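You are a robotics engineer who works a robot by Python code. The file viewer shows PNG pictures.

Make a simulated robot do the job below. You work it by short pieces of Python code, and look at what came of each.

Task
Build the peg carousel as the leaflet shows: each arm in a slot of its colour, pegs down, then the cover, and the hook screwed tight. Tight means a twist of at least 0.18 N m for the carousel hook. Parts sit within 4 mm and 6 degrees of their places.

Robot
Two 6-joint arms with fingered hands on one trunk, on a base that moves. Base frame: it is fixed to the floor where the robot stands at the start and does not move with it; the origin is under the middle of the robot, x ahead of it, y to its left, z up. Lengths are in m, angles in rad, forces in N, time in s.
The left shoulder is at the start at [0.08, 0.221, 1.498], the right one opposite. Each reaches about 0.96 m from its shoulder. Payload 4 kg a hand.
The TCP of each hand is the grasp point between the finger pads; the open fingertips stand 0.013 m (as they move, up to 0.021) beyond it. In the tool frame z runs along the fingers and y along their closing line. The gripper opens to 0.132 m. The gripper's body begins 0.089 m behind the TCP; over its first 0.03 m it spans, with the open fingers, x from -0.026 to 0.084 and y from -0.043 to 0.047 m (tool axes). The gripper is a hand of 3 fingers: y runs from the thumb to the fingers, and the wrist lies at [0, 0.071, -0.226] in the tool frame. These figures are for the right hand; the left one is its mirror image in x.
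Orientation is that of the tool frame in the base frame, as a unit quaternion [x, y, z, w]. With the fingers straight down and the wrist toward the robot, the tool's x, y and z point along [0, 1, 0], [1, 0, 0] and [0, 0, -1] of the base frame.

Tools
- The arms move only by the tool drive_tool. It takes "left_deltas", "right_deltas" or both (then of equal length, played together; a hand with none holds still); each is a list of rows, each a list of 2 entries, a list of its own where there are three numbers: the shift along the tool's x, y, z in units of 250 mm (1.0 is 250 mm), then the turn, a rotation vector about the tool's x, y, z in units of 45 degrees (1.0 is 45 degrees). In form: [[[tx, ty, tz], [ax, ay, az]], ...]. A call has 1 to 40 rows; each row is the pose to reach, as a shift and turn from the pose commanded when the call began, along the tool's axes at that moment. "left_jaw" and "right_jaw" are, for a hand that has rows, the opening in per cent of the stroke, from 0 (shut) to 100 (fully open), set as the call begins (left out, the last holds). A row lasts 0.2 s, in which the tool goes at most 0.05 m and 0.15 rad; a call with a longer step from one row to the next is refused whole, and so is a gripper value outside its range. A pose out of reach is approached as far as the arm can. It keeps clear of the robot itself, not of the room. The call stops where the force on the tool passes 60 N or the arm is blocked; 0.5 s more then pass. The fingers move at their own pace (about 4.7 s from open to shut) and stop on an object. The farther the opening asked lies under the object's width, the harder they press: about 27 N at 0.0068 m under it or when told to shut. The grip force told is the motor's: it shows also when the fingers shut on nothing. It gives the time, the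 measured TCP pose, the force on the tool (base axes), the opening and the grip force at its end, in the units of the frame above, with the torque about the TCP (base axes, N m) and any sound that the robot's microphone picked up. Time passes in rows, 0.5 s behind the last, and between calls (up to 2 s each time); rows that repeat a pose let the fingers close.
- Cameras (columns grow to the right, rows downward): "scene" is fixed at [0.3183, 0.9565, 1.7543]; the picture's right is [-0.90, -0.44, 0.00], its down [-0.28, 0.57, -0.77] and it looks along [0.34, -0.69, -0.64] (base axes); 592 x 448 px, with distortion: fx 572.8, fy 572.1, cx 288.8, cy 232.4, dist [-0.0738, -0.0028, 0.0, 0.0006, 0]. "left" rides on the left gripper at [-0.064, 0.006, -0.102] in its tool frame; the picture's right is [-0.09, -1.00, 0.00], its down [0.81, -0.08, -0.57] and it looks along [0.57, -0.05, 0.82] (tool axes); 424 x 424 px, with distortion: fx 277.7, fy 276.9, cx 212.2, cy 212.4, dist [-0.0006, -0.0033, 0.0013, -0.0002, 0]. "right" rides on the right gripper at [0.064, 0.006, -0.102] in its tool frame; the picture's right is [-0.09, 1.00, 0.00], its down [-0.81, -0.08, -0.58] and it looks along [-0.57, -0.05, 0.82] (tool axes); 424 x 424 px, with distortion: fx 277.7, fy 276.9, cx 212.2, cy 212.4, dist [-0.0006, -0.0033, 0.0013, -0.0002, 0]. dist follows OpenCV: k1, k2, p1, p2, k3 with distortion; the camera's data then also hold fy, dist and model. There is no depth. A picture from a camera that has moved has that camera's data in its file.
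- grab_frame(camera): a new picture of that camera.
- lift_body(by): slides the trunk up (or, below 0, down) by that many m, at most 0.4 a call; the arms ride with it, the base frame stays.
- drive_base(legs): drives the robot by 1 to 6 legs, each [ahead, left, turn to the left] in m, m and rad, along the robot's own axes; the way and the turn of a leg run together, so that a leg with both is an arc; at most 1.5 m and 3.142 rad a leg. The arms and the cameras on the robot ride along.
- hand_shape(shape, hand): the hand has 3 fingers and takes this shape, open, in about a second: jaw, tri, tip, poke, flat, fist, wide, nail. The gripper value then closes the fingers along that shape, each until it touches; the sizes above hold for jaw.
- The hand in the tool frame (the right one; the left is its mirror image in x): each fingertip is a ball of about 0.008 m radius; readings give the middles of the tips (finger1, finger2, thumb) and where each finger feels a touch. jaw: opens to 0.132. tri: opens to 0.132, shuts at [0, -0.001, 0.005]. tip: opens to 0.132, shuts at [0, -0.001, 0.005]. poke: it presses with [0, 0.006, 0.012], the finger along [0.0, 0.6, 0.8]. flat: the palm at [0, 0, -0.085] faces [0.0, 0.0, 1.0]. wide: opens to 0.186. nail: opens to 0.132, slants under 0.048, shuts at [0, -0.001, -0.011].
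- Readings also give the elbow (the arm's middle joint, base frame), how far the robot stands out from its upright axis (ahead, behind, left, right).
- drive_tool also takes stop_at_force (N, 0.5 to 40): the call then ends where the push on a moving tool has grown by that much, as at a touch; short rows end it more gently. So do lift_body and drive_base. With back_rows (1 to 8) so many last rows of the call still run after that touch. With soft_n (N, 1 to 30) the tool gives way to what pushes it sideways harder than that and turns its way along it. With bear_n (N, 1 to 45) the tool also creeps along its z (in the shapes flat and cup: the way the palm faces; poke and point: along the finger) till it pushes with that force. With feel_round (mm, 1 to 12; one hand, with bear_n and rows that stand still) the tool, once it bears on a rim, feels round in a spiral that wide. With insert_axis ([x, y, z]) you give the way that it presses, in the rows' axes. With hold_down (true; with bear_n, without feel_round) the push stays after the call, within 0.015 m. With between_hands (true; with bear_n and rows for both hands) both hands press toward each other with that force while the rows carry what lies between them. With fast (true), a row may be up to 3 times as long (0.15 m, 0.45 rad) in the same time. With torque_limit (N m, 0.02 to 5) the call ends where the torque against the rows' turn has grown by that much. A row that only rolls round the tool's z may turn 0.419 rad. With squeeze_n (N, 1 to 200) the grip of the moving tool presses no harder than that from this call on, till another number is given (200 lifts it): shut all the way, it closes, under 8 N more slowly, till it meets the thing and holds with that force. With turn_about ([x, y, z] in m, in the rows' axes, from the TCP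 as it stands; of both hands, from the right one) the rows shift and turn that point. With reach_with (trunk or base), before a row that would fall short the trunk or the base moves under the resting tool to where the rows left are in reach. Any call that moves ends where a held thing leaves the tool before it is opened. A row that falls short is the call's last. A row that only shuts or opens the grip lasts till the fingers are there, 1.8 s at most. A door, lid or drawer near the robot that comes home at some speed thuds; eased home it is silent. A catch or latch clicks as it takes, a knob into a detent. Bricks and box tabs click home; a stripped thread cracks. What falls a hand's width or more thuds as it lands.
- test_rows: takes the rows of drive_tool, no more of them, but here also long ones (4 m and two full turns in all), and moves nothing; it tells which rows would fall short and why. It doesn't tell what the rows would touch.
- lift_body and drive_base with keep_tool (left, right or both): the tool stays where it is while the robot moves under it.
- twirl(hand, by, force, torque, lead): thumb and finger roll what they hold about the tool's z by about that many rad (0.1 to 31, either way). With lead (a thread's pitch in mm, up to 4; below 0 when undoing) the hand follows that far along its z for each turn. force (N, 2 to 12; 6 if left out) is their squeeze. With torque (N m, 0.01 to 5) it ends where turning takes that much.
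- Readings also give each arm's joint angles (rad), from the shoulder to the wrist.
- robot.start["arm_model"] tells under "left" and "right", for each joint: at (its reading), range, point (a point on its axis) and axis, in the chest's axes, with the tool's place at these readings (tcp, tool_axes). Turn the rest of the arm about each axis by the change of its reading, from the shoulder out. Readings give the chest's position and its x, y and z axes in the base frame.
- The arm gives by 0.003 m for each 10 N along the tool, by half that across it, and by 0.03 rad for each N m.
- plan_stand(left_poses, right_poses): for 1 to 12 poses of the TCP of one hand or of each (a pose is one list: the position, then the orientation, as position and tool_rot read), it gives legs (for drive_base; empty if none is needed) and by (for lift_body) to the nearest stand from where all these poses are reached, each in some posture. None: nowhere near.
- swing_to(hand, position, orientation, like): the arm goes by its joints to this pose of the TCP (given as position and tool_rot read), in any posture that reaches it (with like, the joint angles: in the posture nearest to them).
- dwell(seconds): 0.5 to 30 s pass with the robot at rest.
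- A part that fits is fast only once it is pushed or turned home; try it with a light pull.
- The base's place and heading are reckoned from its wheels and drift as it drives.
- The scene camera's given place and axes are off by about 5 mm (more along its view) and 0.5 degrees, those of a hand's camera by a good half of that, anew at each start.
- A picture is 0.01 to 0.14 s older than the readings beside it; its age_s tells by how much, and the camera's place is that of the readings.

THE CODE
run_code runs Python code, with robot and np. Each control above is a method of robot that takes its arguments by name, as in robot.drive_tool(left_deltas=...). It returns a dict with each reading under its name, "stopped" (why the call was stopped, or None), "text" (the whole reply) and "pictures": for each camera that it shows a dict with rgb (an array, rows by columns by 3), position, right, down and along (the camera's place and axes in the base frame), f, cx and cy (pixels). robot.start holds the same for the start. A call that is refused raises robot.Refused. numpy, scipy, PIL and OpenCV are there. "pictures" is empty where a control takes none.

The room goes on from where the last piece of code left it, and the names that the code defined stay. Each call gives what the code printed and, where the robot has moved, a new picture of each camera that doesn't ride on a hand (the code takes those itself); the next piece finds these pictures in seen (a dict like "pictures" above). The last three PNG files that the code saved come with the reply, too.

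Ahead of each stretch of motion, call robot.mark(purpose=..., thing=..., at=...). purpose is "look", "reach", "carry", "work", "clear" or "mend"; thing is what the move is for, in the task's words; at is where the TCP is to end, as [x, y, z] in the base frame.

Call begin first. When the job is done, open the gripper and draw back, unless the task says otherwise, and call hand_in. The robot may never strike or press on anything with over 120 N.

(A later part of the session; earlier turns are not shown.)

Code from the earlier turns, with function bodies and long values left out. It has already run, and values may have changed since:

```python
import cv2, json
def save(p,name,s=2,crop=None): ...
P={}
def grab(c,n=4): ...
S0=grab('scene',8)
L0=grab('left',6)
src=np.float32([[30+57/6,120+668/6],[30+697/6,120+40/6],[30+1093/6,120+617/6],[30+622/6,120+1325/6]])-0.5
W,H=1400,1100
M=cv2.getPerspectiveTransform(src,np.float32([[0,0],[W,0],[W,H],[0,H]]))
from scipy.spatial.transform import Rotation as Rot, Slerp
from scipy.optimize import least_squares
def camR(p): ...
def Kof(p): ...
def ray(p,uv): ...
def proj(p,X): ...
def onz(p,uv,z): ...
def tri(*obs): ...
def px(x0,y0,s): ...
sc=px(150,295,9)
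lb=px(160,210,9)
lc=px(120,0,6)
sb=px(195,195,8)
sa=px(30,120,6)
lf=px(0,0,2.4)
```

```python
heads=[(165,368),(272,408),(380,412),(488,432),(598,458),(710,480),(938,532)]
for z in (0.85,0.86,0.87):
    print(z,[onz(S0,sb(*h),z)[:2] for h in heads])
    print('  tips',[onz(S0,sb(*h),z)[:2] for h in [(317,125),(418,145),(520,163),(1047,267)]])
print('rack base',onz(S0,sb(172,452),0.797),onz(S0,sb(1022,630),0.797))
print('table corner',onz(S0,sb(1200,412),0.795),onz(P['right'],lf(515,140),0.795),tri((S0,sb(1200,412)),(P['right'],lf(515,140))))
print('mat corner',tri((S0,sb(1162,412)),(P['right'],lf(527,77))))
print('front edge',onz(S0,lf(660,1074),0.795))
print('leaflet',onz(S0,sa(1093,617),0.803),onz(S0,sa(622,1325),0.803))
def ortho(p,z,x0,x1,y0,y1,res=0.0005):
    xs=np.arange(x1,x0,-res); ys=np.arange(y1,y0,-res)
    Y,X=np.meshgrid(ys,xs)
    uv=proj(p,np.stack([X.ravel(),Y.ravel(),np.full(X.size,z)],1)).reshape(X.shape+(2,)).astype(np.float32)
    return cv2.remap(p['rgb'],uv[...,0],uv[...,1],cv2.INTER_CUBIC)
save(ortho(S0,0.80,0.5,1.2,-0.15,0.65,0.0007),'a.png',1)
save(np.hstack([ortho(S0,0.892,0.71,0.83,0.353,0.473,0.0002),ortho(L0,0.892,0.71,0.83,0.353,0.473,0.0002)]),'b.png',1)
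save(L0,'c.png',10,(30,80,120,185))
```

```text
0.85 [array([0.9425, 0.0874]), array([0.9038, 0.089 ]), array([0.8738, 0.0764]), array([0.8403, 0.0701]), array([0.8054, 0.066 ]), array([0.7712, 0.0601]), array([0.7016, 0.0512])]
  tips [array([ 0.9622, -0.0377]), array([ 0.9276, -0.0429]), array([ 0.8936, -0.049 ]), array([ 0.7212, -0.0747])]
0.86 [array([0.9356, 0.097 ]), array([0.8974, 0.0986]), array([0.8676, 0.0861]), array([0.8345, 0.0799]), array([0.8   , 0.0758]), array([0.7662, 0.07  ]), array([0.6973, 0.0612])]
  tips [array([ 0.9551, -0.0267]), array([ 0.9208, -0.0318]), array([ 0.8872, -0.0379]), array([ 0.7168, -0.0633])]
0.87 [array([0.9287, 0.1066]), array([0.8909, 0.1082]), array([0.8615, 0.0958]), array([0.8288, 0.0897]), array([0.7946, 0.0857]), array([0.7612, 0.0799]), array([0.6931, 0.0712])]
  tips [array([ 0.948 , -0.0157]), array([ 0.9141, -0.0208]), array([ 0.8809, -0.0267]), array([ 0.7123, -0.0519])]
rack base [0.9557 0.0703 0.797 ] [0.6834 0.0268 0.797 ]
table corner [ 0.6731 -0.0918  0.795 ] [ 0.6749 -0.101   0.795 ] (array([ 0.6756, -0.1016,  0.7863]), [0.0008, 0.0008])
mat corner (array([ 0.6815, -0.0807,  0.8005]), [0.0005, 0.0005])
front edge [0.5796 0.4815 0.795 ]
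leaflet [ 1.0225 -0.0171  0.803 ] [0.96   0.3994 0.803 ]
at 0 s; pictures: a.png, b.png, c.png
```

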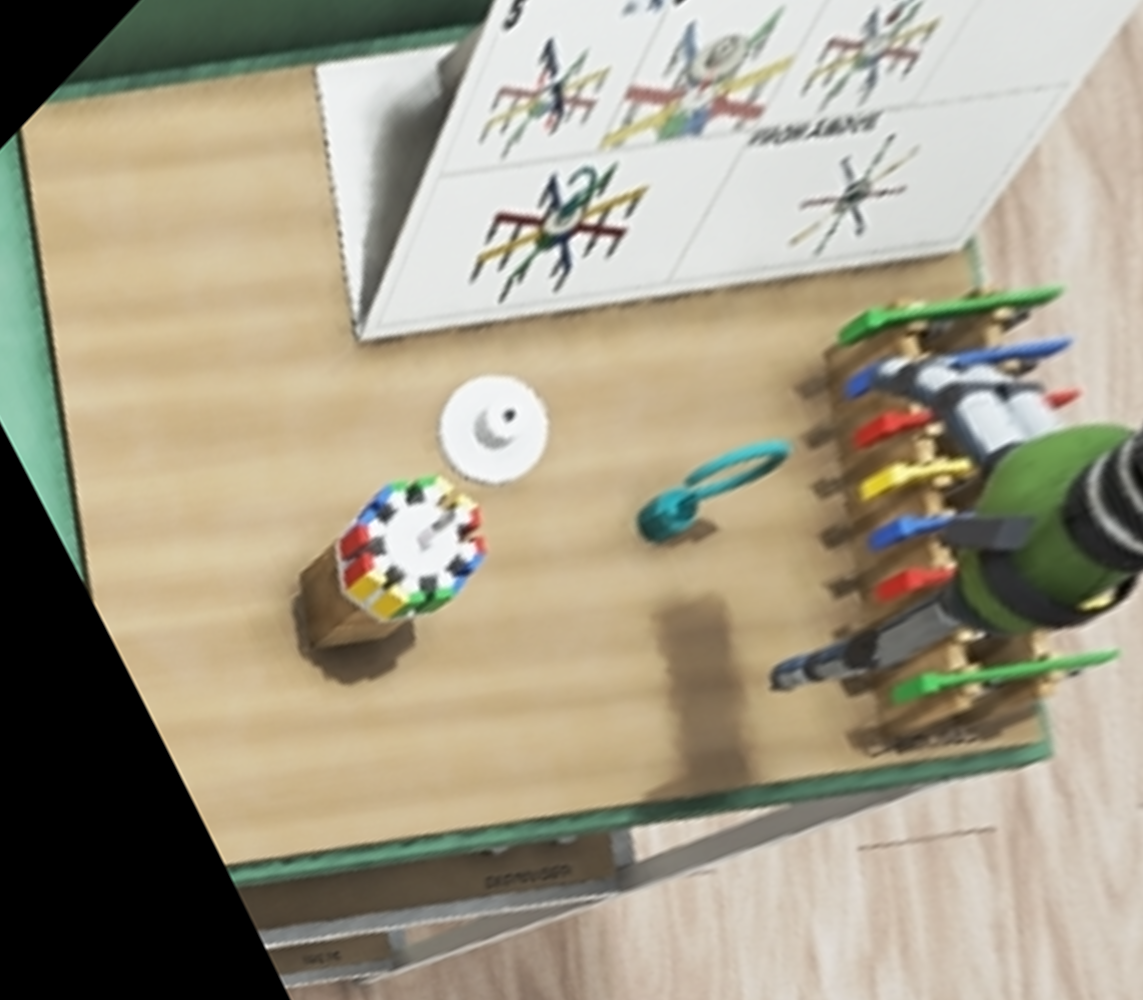

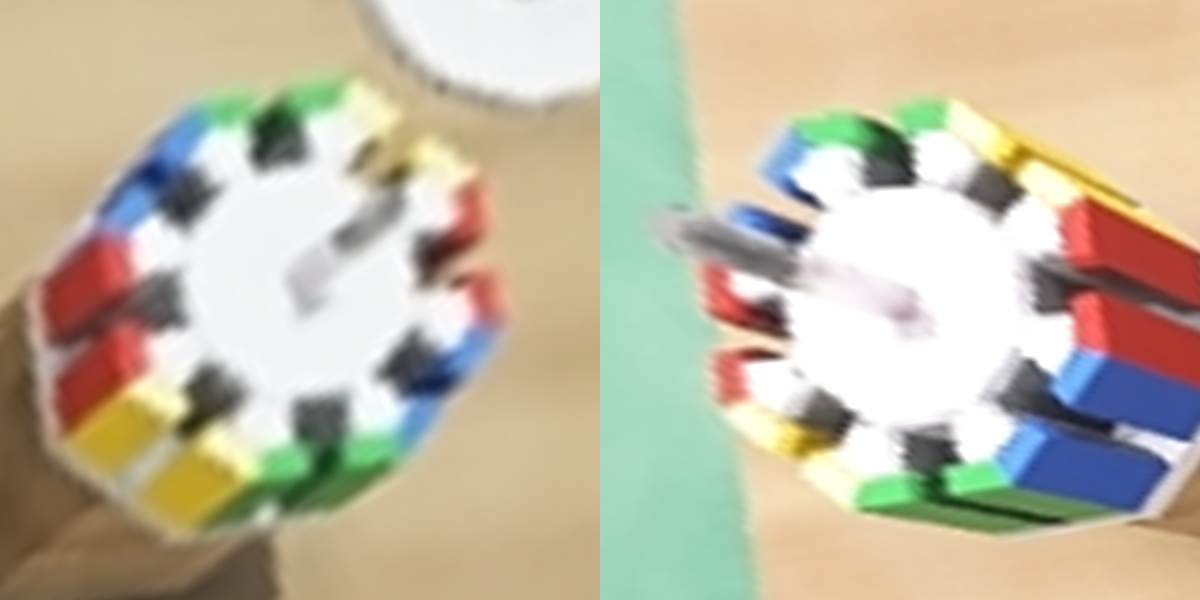

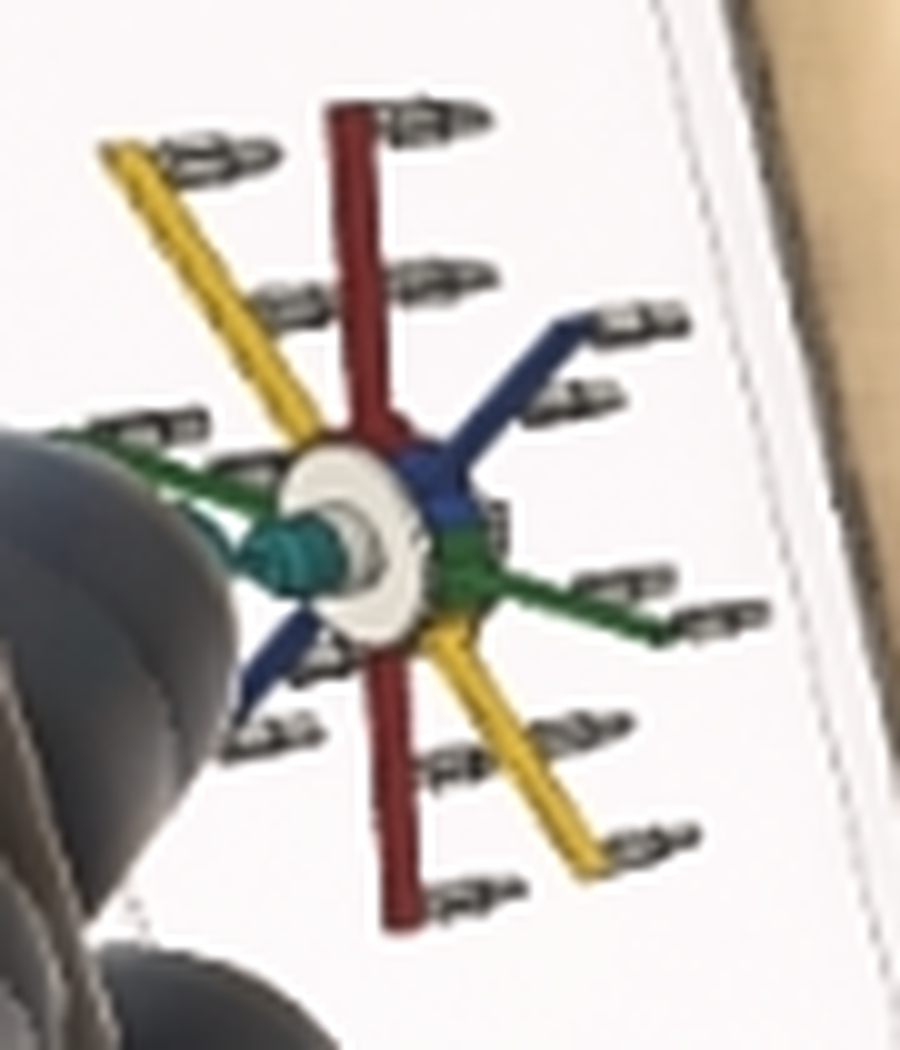

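```python
AM=robot.start['arm_model']
IDX=[0,1,3,4,5,6]
def fk(hand,q,pts=False):
    m=AM[hand];R=np.eye(3);t=np.zeros(3);out=[]
    for i in range(7):
        p=np.array(m['point'][i]); out.append(R@p+t)
        if i==2: continue
        a=np.array(m['axis'][i]);a/=np.linalg.norm(a)
        Ri=Rot.from_rotvec(a*(q[i]-m['at'][i])).as_matrix()
        t=t+R@(p-Ri@p);R=R@Ri
    T=R@np.array(m['tcp'])+t;Rt=R@np.array(m['tool_axes']).T
    return (T,Rt,out) if pts else (T,Rt)
def Rz(d): return Rot.from_euler('z',d,degrees=True).as_matrix()
RD=np.array([[0,1,0],[1,0,0],[0,0,-1.]]).T
def Rdown(yaw): return Rz(yaw)@RD
def ik(hand,p,R,base,q0):
    # base=(x,y,heading deg,dz)
    Rb=Rz(base[2]);c=np.array([base[0],base[1],1.4984+base[3]])+Rb@np.array([0.006,0,0])
    pl=Rb.T@(p-c);Rl=Rb.T@R
    rg=np.array(AM[hand]['range'])[IDX]
    def f(x):
        q=np.zeros(7);q[IDX]=x;T,Rt=fk(hand,q)
        return np.r_[T-pl,0.2*Rot.from_matrix(Rl.T@Rt).as_rotvec()]
    x0=np.clip(np.array(q0)[IDX],rg[:,0]+1e-3,rg[:,1]-1e-3)
    s=least_squares(f,x0,bounds=(rg[:,0],rg[:,1]),max_nfev=40)
    q=np.zeros(7);q[IDX]=s.x
    return q,np.linalg.norm(s.fun),np.min(np.minimum(s.x-rg[:,0],rg[:,1]-s.x))
TH=9.3
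U=Rz(TH)[:,0];V=Rz(TH)[:,1]
HUB=np.array([0.771,0.413,0.892])
qr=np.array(robot.start['right_joint angles'])
def survey(base,verbose=False):
    worst=9;res=[]
    for k in (0,7):
        for z in (0.86,0.95):
            p=np.array([0.697,0.061,z])+U*0.035*k-V*0.04
            q,e,m=ik('right',p,Rdown(TH),base,qr);res.append((f'rack{k} {z}',q,e,m))
    for sg in (1,-1):
        q=qr
        for a in range(0,181 if sg>0 else 136,45):
            for z in (0.885,0.95):
                p=HUB+Rz(sg*a)@(-V*0.07);p[2]=z
                q,e,m=ik('right',p,Rdown(TH+sg*a),base,q);res.append((f'slot{sg*a} {z}',q,e,m))
    if verbose:
        for r in res: print(r[0],r[1],round(r[2],4),round(r[3],2))
    return max(r[2] for r in res),min((r[3],r[0]) for r in res)
import time
for b in [(0.25,0.3,9.3,0),(0.28,0.3,9.3,0),(0.28,0.2,9.3,0),(0.28,0.3,9.3,-0.05),(0.3,0.1,30,0),(0.3,0.2,45,0)]:
    print(b,survey(b))
survey((0.28,0.3,9.3,0),True)
```

```text
(0.25, 0.3, 9.3, 0) (np.float64(0.13104023559081793), (np.float64(6.938893903907228e-18), 'rack0 0.95'))
(0.28, 0.3, 9.3, 0) (np.float64(0.14556573099256098), (np.float64(6.938893903907228e-18), 'rack0 0.95'))
(0.28, 0.2, 9.3, 0) (np.float64(0.14912764342626342), (np.float64(6.938893903907228e-18), 'rack0 0.95'))
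(0.28, 0.3, 9.3, -0.05) (np.float64(0.17605492246259127), (np.float64(6.938893903907228e-18), 'rack0 0.86'))
(0.3, 0.1, 30, 0) (np.float64(0.1881848634365275), (np.float64(6.938893903907228e-18), 'rack0 0.86'))
(0.3, 0.2, 45, 0) (np.float64(0.20285349832111915), (np.float64(6.938893903907228e-18), 'rack0 0.86'))
rack0 0.86 [ 0.3487 -0.0987  0.      1.6311 -0.2517 -2.0071 -0.4302] 0.0426 0.0
rack0 0.95 [ 0.3374  0.8617  0.      0.0349 -0.2257 -2.0071 -0.3495] 0.1456 0.0
rack7 0.86 [ 0.199   0.8727  0.      0.2113 -0.1298 -1.7139 -0.1752] 0.0163 0.18
rack7 0.95 [ 0.1985  0.9169  0.      0.3591 -0.1408 -2.0071 -0.2106] 0.0127 0.0
slot0 0.885 [-0.3654  0.4422  0.      0.9753  0.2684 -2.0071  0.4364] 0.0334 0.0
slot0 0.95 [-0.3771  0.2482  0.      1.4192  0.305  -2.0071  0.5317] 0.0767 0.0
slot45 0.885 [-0.4534  0.645   0.      0.6975 -0.2322 -2.0071 -0.3594] 0.0012 0.0
slot45 0.95 [-0.4537  0.9345  0.      0.2736 -0.2287 -2.0071 -0.346 ] 0.0366 0.0
slot90 0.885 [-0.5832  0.6894  0.      0.6203 -0.5716 -1.718  -0.955 ] 0.0 0.29
slot90 0.95 [-0.583   0.6135  0.      0.9501 -0.6083 -1.9293 -1.1008] 0.0 0.08
slot135 0.885 [-0.6979  0.504   0.      0.943  -0.7019 -1.422  -1.5601] 0.0 0.59
slot135 0.95 [-0.6976  0.475   0.      1.1807 -0.6926 -1.5821 -1.6945] 0.0 0.43
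slot180 0.885 [-0.745   0.2649  0.      1.3066 -0.5137 -1.0819 -2.2661] 0.0 0.74
slot180 0.95 [-0.7447  0.2627  0.      1.4989 -0.4748 -1.2492 -2.3644] 0.0 0.64
slot0 0.885 [-0.3654  0.4422  0.      0.9753  0.2684 -2.0071  0.4364] 0.0334 0.0
slot0 0.95 [-0.3771  0.2482  0.      1.4192  0.305  -2.0071  0.5317] 0.0767 0.0
slot-45 0.885 [-0.3497  0.1841  0.      1.4153  0.6573 -1.8712  1.2485] 0.0 0.14
slot-45 0.95 [-0.3508  0.1823  0.      1.6044  0.7021 -2.0071  1.3765] 0.0023 0.0
slot-90 0.885 [-0.4794  0.0379  0.      1.5958  0.6305 -1.3233  1.9906] 0.0 0.68
slot-90 0.95 [-0.4791  0.0466  0.      1.7752  0.6117 -1.4765  2.1013] 0.0 0.53
slot-135 0.885 [-0.666   0.0739  0.      1.5538  0.0973 -0.9385  2.9936] 0.0 0.01
slot-135 0.95 [-0.6619  0.0813  0.      1.734   0.0966 -1.1255  3.002 ] 0.0016 0.0
at 0 s; pictures: none, as the robot has not moved
```

```python
for b in [(0.2,0.3,9.3,0.09),(0.25,0.3,9.3,0.09),(0.28,0.3,9.3,0.09),(0.25,0.4,9.3,0.09),(0.28,0.4,9.3,0.09),(0.3,0.4,0,0.09),(0.28,0.35,25,0.09)]:
    print(b,survey(b))
survey((0.28,0.35,25,0.09),True)
# reach map at relative yaw
for ry in (0,20,35,50):
    print('rel yaw',ry)
    for z in (0.82,0.86,0.89,0.92,0.95,0.98):
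        ok=[]
        for r in np.arange(0.2,0.72,0.02):
            best=9
            for q0 in (qr,[0,-0.2,0,1.5,0,-1.9,0]):
                q,e,m=ik('right',np.array([0.08+r,-0.221,z]),Rdown(ry),(0,0,0,0.09),q0);best=min(best,e)
            if best<5e-4: ok.append(round(r,2))
        print(z,[float(o) for o in ok])
```

```text
(0.2, 0.3, 9.3, 0.09) (np.float64(0.09900274085090197), (np.float64(6.938893903907228e-18), 'slot180 0.885'))
(0.25, 0.3, 9.3, 0.09) (np.float64(0.09592052172768184), (np.float64(6.938893903907228e-18), 'slot-135 0.885'))
(0.28, 0.3, 9.3, 0.09) (np.float64(0.05401195972927515), (np.float64(4.440892098500626e-16), 'rack0 0.95'))
(0.25, 0.4, 9.3, 0.09) (np.float64(0.07690607172602186), (np.float64(4.440892098500626e-16), 'rack0 0.95'))
(0.28, 0.4, 9.3, 0.09) (np.float64(0.060483272986537065), (np.float64(4.440892098500626e-16), 'rack0 0.95'))
(0.3, 0.4, 0, 0.09) (np.float64(0.06687509943494316), (np.float64(4.440892098500626e-16), 'rack0 0.95'))
(0.28, 0.35, 25, 0.09) (np.float64(0.04377136567673265), (np.float64(4.440892098500626e-16), 'rack0 0.95'))
rack0 0.86 [ 0.8716  0.0054  0.      1.2909 -0.3925 -1.8819 -0.6049] 0.0 0.13
rack0 0.95 [ 0.8942 -0.114   0.      1.6677 -0.432  -2.0071 -0.7417] 0.0243 0.0
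rack7 0.86 [ 0.6335  0.7353  0.      0.2113 -0.229  -1.5011 -0.2765] 0.0322 0.18
rack7 0.95 [ 0.6304  0.6946  0.      0.5322 -0.2404 -1.8877 -0.3526] 0.0 0.12
slot0 0.885 [ 0.036   0.2154  0.      1.1045  0.1673 -2.0025  0.2543] 0.0 0.0
slot0 0.95 [ 0.0228  0.0756  0.      1.4261  0.1846 -2.0071  0.3114] 0.0438 0.0
slot45 0.885 [-0.0909  0.3865  0.      0.8533 -0.2795 -1.8854 -0.4188] 0.0 0.12
slot45 0.95 [-0.0818  0.2904  0.      1.1575 -0.309  -2.0071 -0.5063] 0.0243 0.0
slot90 0.885 [-0.2466  0.4003  0.      0.8314 -0.5917 -1.6206 -0.9622] 0.0 0.39
slot90 0.95 [-0.2465  0.3219  0.      1.1505 -0.6123 -1.8192 -1.0999] 0.0 0.19
slot135 0.885 [-0.3809  0.2448  0.      1.0639 -0.7239 -1.2902 -1.5005] 0.0 0.72
slot135 0.95 [-0.3807  0.1914  0.      1.3324 -0.6955 -1.4536 -1.6434] 0.0 0.55
slot180 0.885 [-0.4325  0.0258  0.      1.3432 -0.5658 -0.8888 -2.1812] 0.0 0.82
slot180 0.95 [-0.4322 -0.012   0.      1.5791 -0.4972 -1.0597 -2.3027] 0.0 0.7
slot0 0.885 [ 0.036   0.2154  0.      1.1045  0.1673 -2.0025  0.2543] 0.0 0.0
slot0 0.95 [ 0.0228  0.0756  0.      1.4261  0.1846 -2.0071  0.3114] 0.0438 0.0
slot-45 0.885 [ 0.0694 -0.0045  0.      1.3774  0.5798 -1.7704  0.9917] 0.0 0.24
slot-45 0.95 [ 0.0693 -0.0414  0.      1.6109  0.6118 -1.9333  1.1065] 0.0 0.07
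slot-90 0.885 [-0.071  -0.1654  0.      1.5418  0.705  -1.2041  1.7132] 0.0 0.8
slot-90 0.95 [-0.0709 -0.2009  0.      1.7675  0.6686 -1.3514  1.839 ] 0.0 0.66
slot-135 0.885 [-0.3193 -0.1511  0.      1.5284  0.1927 -0.7011  2.8462] 0.0 0.16
slot-135 0.95 [-0.3191 -0.1865  0.      1.7545  0.16   -0.8889  2.8927] 0.0 0.11
rel yaw 0
0.82 [0.2, 0.22, 0.24, 0.26, 0.28, 0.3, 0.32, 0.34, 0.36, 0.38, 0.4]
0.86 [0.2, 0.22, 0.24, 0.26, 0.28, 0.3, 0.32, 0.34, 0.36, 0.38, 0.4, 0.42, 0.44]
0.89 [0.4, 0.42, 0.44, 0.46]
0.92 [0.46, 0.48]
0.95 [0.5, 0.52]
0.98 [0.54]
rel yaw 20
0.82 [0.2, 0.22, 0.24, 0.26, 0.28, 0.3, 0.32, 0.34, 0.36, 0.38, 0.4]
0.86 [0.2, 0.22, 0.24, 0.26, 0.28, 0.3, 0.32, 0.34, 0.36, 0.38, 0.4, 0.42, 0.44]
0.89 [0.38, 0.4, 0.42, 0.44, 0.46]
0.92 [0.46, 0.48, 0.5]
0.95 [0.5, 0.52]
0.98 [0.54]
rel yaw 35
0.82 [0.2, 0.22, 0.24, 0.26, 0.28, 0.3, 0.32, 0.34, 0.36, 0.38, 0.4]
0.86 [0.2, 0.22, 0.24, 0.26, 0.28, 0.3, 0.32, 0.34, 0.36, 0.38, 0.4, 0.42, 0.44]
0.89 [0.2, 0.3, 0.32, 0.34, 0.36, 0.38, 0.4, 0.42, 0.44, 0.46, 0.48]
0.92 [0.42, 0.44, 0.46, 0.48, 0.5]
0.95 [0.48, 0.5, 0.52]
0.98 [0.52, 0.54]
rel yaw 50
0.82 [0.2, 0.22, 0.24, 0.26, 0.28, 0.3, 0.32, 0.34, 0.36, 0.38, 0.4, 0.42]
0.86 [0.2, 0.22, 0.24, 0.26, 0.28, 0.3, 0.32, 0.34, 0.36, 0.38, 0.4, 0.42, 0.44, 0.46]
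0.89 [0.2, 0.22, 0.24, 0.26, 0.28, 0.3, 0.32, 0.34, 0.36, 0.38, 0.4, 0.42, 0.44, 0.46, 0.48]
0.92 [0.2, 0.22, 0.28, 0.3, 0.32, 0.34, 0.36, 0.38, 0.4, 0.42, 0.44, 0.46, 0.48, 0.5, 0.52]
0.95 [0.42, 0.44, 0.46, 0.48, 0.5, 0.52, 0.54]
0.98 [0.48, 0.5, 0.52, 0.54, 0.56]
at 0 s; pictures: none, as the robot has not moved
```

```python
def T2B(u,v,z): return np.array([0.771,0.413,0])+U*u+V*v+np.array([0,0,z])
def B2T(p): d=np.array(p)-np.array([0.771,0.413,0]); return np.array([d@U,d@V,p[2]])
def aik(hand,p,R,base):
    # analytic, elbow-down, unflipped wrist
    m=AM[hand];pt=np.array(m['point']);at=np.array(m['at'])
    Rb=Rz(base[2]);c=np.array([base[0],base[1],1.4984+base[3]])+Rb@np.array([0.006,0,0])
    pl=Rb.T@(p-c);Rl=Rb.T@R
    T0=np.array(m['tool_axes']).T
    wl=T0.T@(pt[5]-np.array(m['tcp']));w=pl+Rl@wl-pt[1]
    a=pt[3]-pt[1];b=pt[5]-pt[3];l1=np.linalg.norm(a);l2=np.linalg.norm(b)
    e1=np.arcsin(a[2]/l1);e2=np.arcsin(b[2]/l2)
    D=np.linalg.norm(w);ce=(D*D-l1*l1-l2*l2)/(2*l1*l2)
    be=np.arccos(np.clip(ce,-1,1));el=np.arcsin(w[2]/D)-np.arctan2(l2*np.sin(be),l1+l2*np.cos(be))
    az=np.arctan2(w[1],w[0]);sg=1 if hand=='left' else -1
    q=np.zeros(7);q[0]=sg*az;q[1]=at[1]+el-e1;q[3]=at[3]+be-(e2-e1)
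    ax4=-sg*np.array(m['axis'][4]);e4=np.arcsin(ax4[2])+(q[1]-at[1])+(q[3]-at[3])
    f=Rz(np.degrees(az))@np.array([np.cos(e4),0,np.sin(e4)]);s=Rz(np.degrees(az))@np.array([0,-1.,0])
    h=Rl@(T0.T@(-sg*np.array(m['axis'][6])));h/=np.linalg.norm(h)
    q[5]=-np.arccos(f@h);n=-np.cross(f,h);n/=np.linalg.norm(n)
    q[4]=np.arctan2(np.cross(s,n)@(-sg*f),s@n)
    x=-Rl[:,0];q[6]=np.arctan2(np.cross(n,x)@(-sg*h),n@x)
    return q,l1+l2-D
for h in ('left','right'):
    T,R_=fk(h,AM[h]['at']);print(aik(h,T+np.array([0.006,0,1.4984]),R_,(0,0,0,0)),AM[h]['at'])
def okq(q,st): return st>0.006 and q[5]>-1.99 and abs(q[6])<2.95 and q[3]<2.5 and abs(q[0])<1.8 and q[1]>-1.1
def standbase(us,vs,hd=TH):
    b=T2B(us,vs,0)-Rz(hd)@np.array([0.08,0.221,0]);return [b[0],b[1],hd]
def dzr(b,ps,R):
    o=[dz for dz in np.arange(-0.3,0.091,0.005) if all(okq(*aik('left',p,R,b+[dz])) for p in ps)]
    return (round(float(min(o)),3),round(float(max(o)),3)) if o else None
def Rtool(yaw,tilt=0): return Rdown(yaw)@Rot.from_euler('x',-tilt,degrees=True).as_matrix()
print(Rtool(0,29))
for us,vs in [(-0.45,0.02),(-0.47,0.02),(-0.43,0.02),(-0.45,0.05)]:
    b=standbase(us,vs);print(us,vs,b)
    print('  pick',[(k,dzr(b,[T2B(-0.13+0.035*k,-0.378,z) for z in (0.853,0.93)],Rtool(TH+180,2))) for k in range(8)])
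    print('  slot',[(a,dzr(b,[T2B(0.07*np.sin(np.radians(a)),-0.07*np.cos(np.radians(a)),z) for z in (0.886,0.914)],Rtool(TH+180+a,2))) for a in range(0,360,45)])
```

```text
(array([ 0.    ,  0.6372,  0.    ,  1.0515, -0.0004, -1.884 , -0.0004]), np.float64(0.06251073061453427)) [-0.00017, 0.63722, 0.0, 1.05139, -0.00017, -1.88391, -0.00017]
(array([-0.1318,  1.0175,  0.    ,  0.309 ,  0.0931, -2.0164,  0.1418]), np.float64(0.0008588444156087949)) [-0.13195, 1.01753, 0.0, 0.30892, 0.09338, -2.01638, 0.14172]
[[ 0.      0.8746  0.4848]
 [ 1.      0.      0.    ]
 [ 0.      0.4848 -0.8746]]
-0.45 0.02 [np.float64(0.28044883834616774), np.float64(0.1289919758174503), 9.3]
  pick [(0, (-0.285, 0.09)), (1, (-0.3, 0.09)), (2, (-0.3, 0.075)), (3, (-0.3, 0.05)), (4, (-0.3, 0.02)), (5, (-0.3, -0.01)), (6, (-0.3, -0.055)), (7, (-0.3, -0.1))]
  slot [(0, (-0.14, 0.09)), (45, (-0.29, 0.09)), (90, (-0.14, 0.09)), (135, (0.015, 0.075)), (180, (0.09, 0.09)), (225, (0.08, 0.09)), (270, (-0.095, 0.09)), (315, (-0.27, 0.09))]
-0.47 0.02 [np.float64(0.2607117240180316), np.float64(0.12575989939538312), 9.3]
  pick [(0, (-0.3, 0.09)), (1, (-0.3, 0.085)), (2, (-0.3, 0.06)), (3, (-0.3, 0.035)), (4, (-0.3, 0.005)), (5, (-0.3, -0.035)), (6, (-0.3, -0.08)), (7, (-0.3, -0.135))]
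  slot [(0, (-0.12, 0.09)), (45, (-0.3, 0.09)), (90, (-0.155, 0.075)), (135, (0.005, 0.05)), (180, (0.075, 0.085)), (225, (0.075, 0.09)), (270, (-0.1, 0.09)), (315, (-0.28, 0.09))]
-0.43 0.02 [np.float64(0.3001859526743039), np.float64(0.13222405223951755), 9.3]
  pick [(0, (-0.27, 0.09)), (1, (-0.295, 0.09)), (2, (-0.3, 0.09)), (3, (-0.3, 0.065)), (4, (-0.3, 0.04)), (5, (-0.3, 0.01)), (6, (-0.3, -0.03)), (7, (-0.3, -0.075))]
  slot [(0, (-0.16, 0.09)), (45, (-0.275, 0.09)), (90, (-0.125, 0.09)), (135, (0.03, 0.09)), (180, None), (225, (0.09, 0.09)), (270, (-0.095, 0.09)), (315, (-0.265, 0.09))]
-0.45 0.05 [np.float64(0.27560072371306693), np.float64(0.15859764730965453), 9.3]
  pick [(0, (-0.3, 0.09)), (1, (-0.3, 0.075)), (2, (-0.3, 0.05)), (3, (-0.3, 0.025)), (4, (-0.3, -0.005)), (5, (-0.3, -0.045)), (6, (-0.3, -0.09)), (7, (-0.3, -0.145))]
  slot [(0, (-0.255, 0.09)), (45, (-0.285, 0.09)), (90, (-0.125, 0.09)), (135, (0.025, 0.075)), (180, (0.09, 0.09)), (225, (0.075, 0.09)), (270, (-0.12, 0.09)), (315, (-0.28, 0.09))]
at 0 s; pictures: none, as the robot has not moved
```

```python
from scipy.interpolate import PchipInterpolator
last=dict(robot.start)
def meas(h='left',r=None):
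    r=r or last
    return np.array(r[h+'_position']),Rot.from_quat(r[h+'_tool_rot']).as_matrix()
CMD={h:meas(h) for h in ('left','right')}
def rows_from(poses,h='left',ref=None):
    p0,R0=ref or CMD[h]
    return [[(R0.T@(p-p0)/0.25).tolist(),(Rot.from_matrix(R0.T@R).as_rotvec()/(np.pi/4)).tolist()] for p,R in poses]
def path(wps,vmax=0.04,wmax=0.14,ease=True):
    # wps: rows of x,y,z,yaw,tilt ; smooth through them
    W=np.array(wps,float)
    def cost(A): 
        d=np.diff(A,axis=0);return np.maximum(np.linalg.norm(d[:,:3],axis=1)/vmax,np.radians(np.hypot(d[:,3],d[:,4]))/wmax)
    s=np.r_[0,np.cumsum(np.maximum(cost(W),1e-6))]
    F=PchipInterpolator(s,W,axis=0);ss=np.linspace(0,s[-1],600);A=F(ss);c=np.r_[0,np.cumsum(cost(A))];L=c[-1]
    n=1
    while True:
        v=np.ones(n)
        if ease: v=np.array([min(1,(i+1)/2.2,(n-i)/3.0) for i in range(n)])
        if v.sum()>=L: break
        n+=1
    t=np.cumsum(v)/v.sum()*L
    B=F(np.interp(t,c,ss))
    return [(b[:3],Rtool(b[3],b[4])) for b in B]
def show(r,h='left'):
    print('stopped:',r['stopped'],'| t',r['clock'],'pos',r[h+'_position'],'F',r[h+'_force'],'T',r[h+'_torque'],'open',r[h+'_opening'],'grip',r[h+'_grip_force'])
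    print('   q',r[h+'_joint angles'],'trunk',r['trunk travel left (down, up)'],'err mm',(meas(h,r)[0]-CMD[h][0])*1000,'deg',np.degrees(Rot.from_matrix(meas(h,r)[1]@CMD[h][1].T).as_rotvec()).round(2))
    for k in r:
        if k not in robot.start: print('   ',k,':',r[k])
def run(poses,h='left',jaw=None,**kw):
    global last
    a={h+'_deltas':rows_from(poses,h)}
    if jaw is not None: a[h+'_jaw']=jaw
    r=robot.drive_tool(**a,**kw);last=r
    CMD[h]=poses[-1] if (r['stopped'] is None and 'bear_n' not in kw and 'soft_n' not in kw) else meas(h)
    show(r,h);return r
BASE=np.array(standbase(-0.465,0.02,0)[:2]+[0]);print(BASE)
tgt=T2B(0.04,-0.378,1.01)-BASE
pl=path([[*CMD['left'][0],0,28.6],[*tgt,TH-180,0]])
pr=path([[*CMD['right'][0],0,0],[0.42,-0.44,0.98,-30,35]],vmax=0.025)
print(len(pl),len(pr))
pr=pr+[pr[-1]]*(len(pl)-len(pr))
print(robot.test_rows(left_deltas=rows_from(pl),right_deltas=rows_from(pr,'right'))['text'])
for p,R in pl[::3]: print(aik('left',p,R,[0,0,0,0]))
for p,R in pr[::3]: print(aik('right',p,R,[0,0,0,0]))
```

```text
[0.2289 0.1366 0.    ]
24 18
left hand would fall short: row 22, 23, 24 (row 22: the arm would meet the other arm; short by 0.011 m and 0.105 rad; the last pose is in reach with the trunk moved by 0.05 m; with reach_with the robot looks for a place from which the rows are in reach)
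right hand would fall short: row 1, 2, 3, 4, 5, 6, 7, 8, 9, 10, 11, 12, 13, 14, 15, 16, 17, 18, 19, 20, 21, 22, 23, 24 (row 1: joint 5 at its end (1 is at the shoulder); short by 0.01 m and 0.017 rad; the last pose is in reach with the trunk moved by 0.05 m; with reach_with the robot looks for a place from which the rows are in reach)
left fingertips at the last pose, as now bent (base frame): [[0.566, -0.089, 1.006], [0.57, -0.113, 1.006], [0.715, -0.077, 1.007]]
right fingertips at the last pose, as now bent (base frame): [[0.477, -0.462, 1.021], [0.465, -0.483, 1.021], [0.365, -0.411, 0.937]]
(array([-0.0071,  0.6527,  0.    ,  1.008 , -0.0117, -1.8735, -0.0557]), np.float64(0.056296989302224154))
(array([-0.0572,  0.6814,  0.    ,  0.9731, -0.1096, -1.9108, -0.4143]), np.float64(0.05152128387507282))
(array([-0.1282,  0.7198,  0.    ,  0.9176, -0.2346, -1.8937, -0.766 ]), np.float64(0.044367698730104044))
(array([-0.2141,  0.749 ,  0.    ,  0.8748, -0.3602, -1.8286, -1.0906]), np.float64(0.03919761199498861))
(array([-0.3083,  0.7543,  0.    ,  0.8721, -0.4675, -1.7293, -1.3906]), np.float64(0.03888023388641226))
(array([-0.4028,  0.7301,  0.    ,  0.9201, -0.5406, -1.6045, -1.6764]), np.float64(0.044678022990854216))
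(array([-0.4895,  0.6822,  0.    ,  1.0071, -0.5625, -1.4568, -1.9593]), np.float64(0.05616187524282912))
(array([-0.56  ,  0.6233,  0.    ,  1.1082, -0.5137, -1.2902, -2.2548]), np.float64(0.07109564623217712))
(array([-0.1196,  0.922 ,  0.    ,  0.4828,  0.0968, -2.0835,  0.1521]), np.float64(0.006624141474360745))
(array([-0.0346,  0.5723,  0.    ,  1.1377,  0.1013, -2.2792,  0.1858]), np.float64(0.07581132669562274))
(array([ 0.0684,  0.3614,  0.    ,  1.481 ,  0.0806, -2.3016,  0.1751]), np.float64(0.14016912231247736))
(array([ 0.1915,  0.1906,  0.    ,  1.7211,  0.0478, -2.2617,  0.1322]), np.float64(0.1954082566360672))
(array([ 0.3398,  0.0452,  0.    ,  1.8921,  0.0159, -2.1774,  0.0633]), np.float64(0.23938880685601405))
(array([ 0.5169, -0.0742,  0.    ,  2.0045, -0.0036, -2.0587, -0.0268]), np.float64(0.2701827160344591))
(array([ 0.5823, -0.1072,  0.    ,  2.0296, -0.0057, -2.0134, -0.0609]), np.float64(0.27727726489253085))
(array([ 0.5823, -0.1072,  0.    ,  2.0296, -0.0057, -2.0134, -0.0609]), np.float64(0.27727726489253085))
at 0 s; pictures: scene
```

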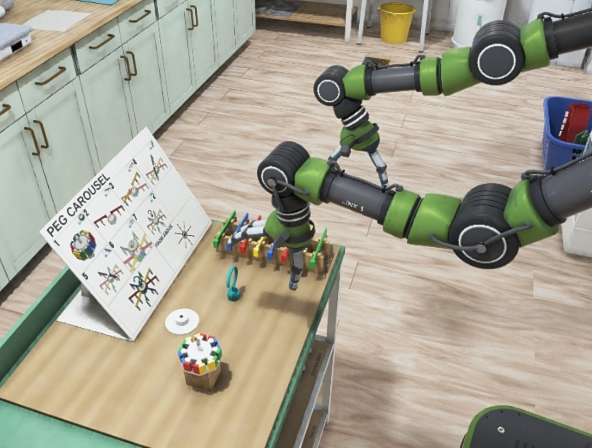

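```python
pr=path([[*CMD['right'][0],0,0],[0.67,-0.24,0.982,-5,16],[0.56,-0.48,0.98,-28,38]],vmax=0.028)
print(len(pr));pr=pr+[pr[-1]]*(len(pl)-len(pr))
print(robot.test_rows(left_deltas=rows_from(pl),right_deltas=rows_from(pr,'right'))['text'])
```

```text
16
right hand would fall short: row 1, 2, 3, 4, 5, 6, 7, 8, 9, 10, 11, 12, 13, 14, 15, 16, 17, 18, 19, 20, 21, 22, 23, 24 (row 1: joint 5 at its end (1 is at the shoulder); short by 0.009 m and 0.035 rad; another posture of the arm reaches the last pose; with reach_with the robot looks for a place from which the rows are in reach)
left fingertips at the last pose, as now bent (base frame): [[0.566, -0.089, 1.006], [0.57, -0.113, 1.006], [0.715, -0.077, 1.007]]
right fingertips at the last pose, as now bent (base frame): [[0.616, -0.499, 1.025], [0.605, -0.52, 1.025], [0.506, -0.454, 0.934]]
at 0 s; pictures: scene
```

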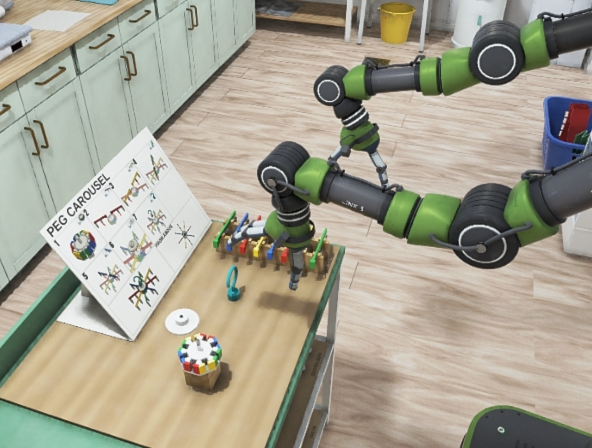

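```python
def test(**kw):
    t=robot.test_rows(**kw)['text'];return '\n'.join(l for l in t.split('\n') if 'fingertips' not in l)
for p,R in pr[:16:2]: print(aik('right',p,R,[0,0,0,0]))
for w in ([[0.67,-0.16,0.984,-2,15],[0.56,-0.48,0.98,-28,45]],[[0.69,-0.2,0.984,-2,20],[0.58,-0.48,0.98,-28,45]],[[0.65,-0.2,0.96,-2,15],[0.56,-0.48,0.96,-28,45]]):
    pr=path([[*CMD['right'][0],0,0]]+w,vmax=0.028)
    print(len(pr),test(right_deltas=rows_from(pr,'right')))
    print([aik('right',p,R,[0,0,0,0])[0][[3,5]] for p,R in pr[:4]])
```

```text
(array([-0.1147,  0.9484,  0.    ,  0.4334,  0.0844, -2.0443,  0.135 ]), np.float64(0.004433689242467009))
(array([-0.0392,  0.7242,  0.    ,  0.8751,  0.0494, -2.1254,  0.0987]), np.float64(0.039270557807391304))
(array([ 0.0453,  0.6145,  0.    ,  1.072 ,  0.0228, -2.0927,  0.0578]), np.float64(0.06560718703221835))
(array([ 0.1327,  0.5251,  0.    ,  1.2176,  0.0087, -2.0465,  0.0289]), np.float64(0.08917270534696087))
(array([ 0.2215,  0.4357,  0.    ,  1.351 ,  0.0021, -1.9988,  0.0102]), np.float64(0.11367819348769892))
(array([ 0.3115,  0.3536,  0.    ,  1.4635, -0.0001, -1.9533, -0.0009]), np.float64(0.13645841333138897))
(array([ 0.4027,  0.2833,  0.    ,  1.5534, -0.0005, -1.9147, -0.0063]), np.float64(0.15598599989971118))
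(array([ 0.48  ,  0.2359,  0.    ,  1.6114, -0.0003, -1.8913, -0.0072]), np.float64(0.1691915432243043))
16 right hand would fall short: row 1, 2, 3, 4, 5, 6, 7, 8, 9, 10, 11, 12, 13, 14, 15, 16 (row 1: joint 5 at its end (1 is at the shoulder); short by 0.004 m and 0.052 rad; another posture of the arm reaches the last pose; with reach_with the robot looks for a place from which the rows are in reach)
[array([ 0.5454, -2.074 ]), array([ 0.8738, -2.1126]), array([ 1.094 , -2.0848]), array([ 1.2441, -2.0425])]
16 right hand would fall short: row 1, 2, 3, 4, 5, 6, 7, 8, 9, 10, 11, 12, 13, 14, 15, 16 (row 1: joint 5 at its end (1 is at the shoulder); short by 0.009 m and 0.052 rad; another posture of the arm reaches the last pose; with reach_with the robot looks for a place from which the rows are in reach)
[array([ 0.4814, -2.0448]), array([ 0.7774, -2.0745]), array([ 0.9761, -2.04  ]), array([ 1.092 , -2.0087])]
15 right hand would fall short: row 1, 2, 3, 4, 5, 6, 7, 8, 9, 10, 11, 12, 13, 14, 15 (row 1: joint 5 at its end (1 is at the shoulder); short by 0.011 m and 0.052 rad; another posture of the arm reaches the last pose; with reach_with the robot looks for a place from which the rows are in reach)
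[array([ 0.521 , -2.0674]), array([ 0.8246, -2.108 ]), array([ 1.0272, -2.0945]), array([ 1.1768, -2.0812])]
at 0 s; pictures: scene
```

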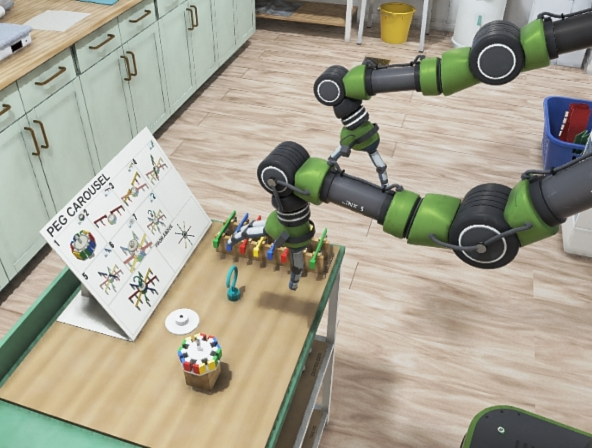

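```python
q0=np.array(AM['right']['at']);q1=np.array([0.55,0.25,0,1.45,0,-1.75,0])
T0,R0=fk('right',q0)
n=18;ts=[(1-np.cos(np.pi*(i+1)/n))/2 for i in range(n)]
prj=[fk('right',q0+(q1-q0)*t) for t in ts];print(prj[-1][0]+[0,0,1.498])
rr=rows_from(prj,ref=(T0,R0));rr=rr+[rr[-1]]*(len(pl)-len(rr))
print(robot.test_rows(left_deltas=rows_from(pl),right_deltas=rr)['text'])
```

```text
[ 0.5481 -0.5103  0.9301]
every row is in reach
left fingertips at the last pose, as now bent (base frame): [[0.566, -0.089, 1.006], [0.57, -0.113, 1.006], [0.715, -0.077, 1.007]]
right fingertips at the last pose, as now bent (base frame): [[0.61, -0.533, 0.968], [0.598, -0.553, 0.968], [0.502, -0.48, 0.879]]
at 0 s; pictures: scene
```

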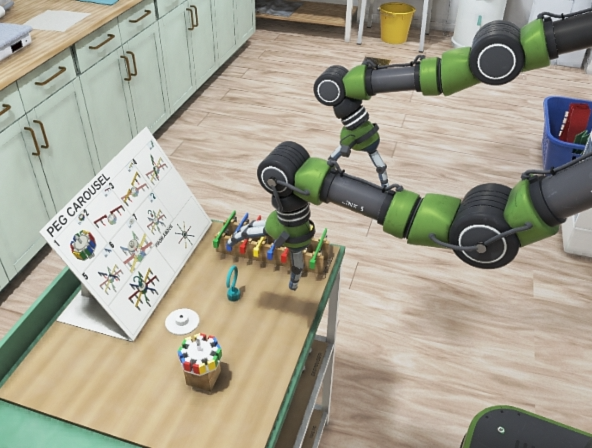

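```python
robot.mark(purpose='reach',thing='red arm',at=T2B(0.04,-0.378,1.01).tolist())
last=robot.drive_tool(left_deltas=rows_from(pl),right_deltas=rr,left_jaw=15);CMD['left']=pl[-1];show(last)
S1=grab('scene',6);L1=grab('left',4)
last=robot.drive_base(legs=[[0.229,0.137,0.0]]);print(last['text'])
CMD={h:meas(h) for h in ('left','right')}
L2=grab('left',4);S2=grab('scene',4)
save(S1,'a.png',8,(195,195,350,310));save(L2,'b.png',2.6);save(L1,'c.png',2.4)
```

```text
stopped: None | t 6.2 pos [0.6416, -0.0888, 1.0121] F [-0.5, -0.1, -0.6] T [0.01, 0.02, 0.0] open 0.0205 grip 0.1
   q [-0.581, 0.592, 0.0, 1.182, -0.475, -1.251, -2.368] trunk [-0.75, 0.09] err mm [-1.0805  1.3586  2.1   ] deg [ 0.01 -0.16 -0.06]
    left joints allow a turn about the tool's z of : [0.524, -1.222]
    right joints allow a turn about the tool's z of : [2.793, -2.967]
clock: 8.0
left_position: [0.8647, 0.045, 1.011]
left_tool_rot: [0.763, -0.647, 0.001, 0.001]
left_force: [0.7, 0.3, -0.1]
left_torque: [-0.01, 0.01, 0.03]
left_opening: 0.0205
left_grip_force: 0.0
left_shape: jaw
left_fingertips: [[-0.0116, 0.0178, 0.0051], [0.0116, 0.0183, 0.0044], [0.0005, -0.0197, 0.0038]]
left_joint angles: [-0.583, 0.586, 0.0, 1.194, -0.476, -1.257, -2.368]
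left_elbow: [0.5034, 0.2226, 1.2084]
right_position: [0.7753, -0.3744, 0.9273]
right_tool_rot: [0.827, 0.465, 0.151, 0.276]
right_force: [1.1, 0.2, -0.2]
right_torque: [-0.01, 0.06, 0.0]
right_opening: 0.1318
right_grip_force: 0.1
right_shape: jaw
right_fingertips: [[0.0114, 0.0738, 0.0049], [-0.0119, 0.074, 0.0052], [0.0003, -0.0749, 0.0035]]
right_joint angles: [0.552, 0.236, 0.0, 1.478, -0.002, -1.768, 0.0]
right_elbow: [0.4091, -0.1542, 1.1416]
trunk travel left (down, up): [-0.75, 0.09]
robot x, y, heading: [0.2166, 0.1337, 0.001]
stands out: [0.706, 0.29, 0.321, 0.563]
chest position: [0.2321, 0.1331, 1.4978]
chest axes: [[1.0, 0.0029, -0.0065], [-0.0029, 1.0, -0.0008], [0.0065, 0.0008, 1.0]]
at 8 s; pictures: scene, a.png, b.png, c.png
```

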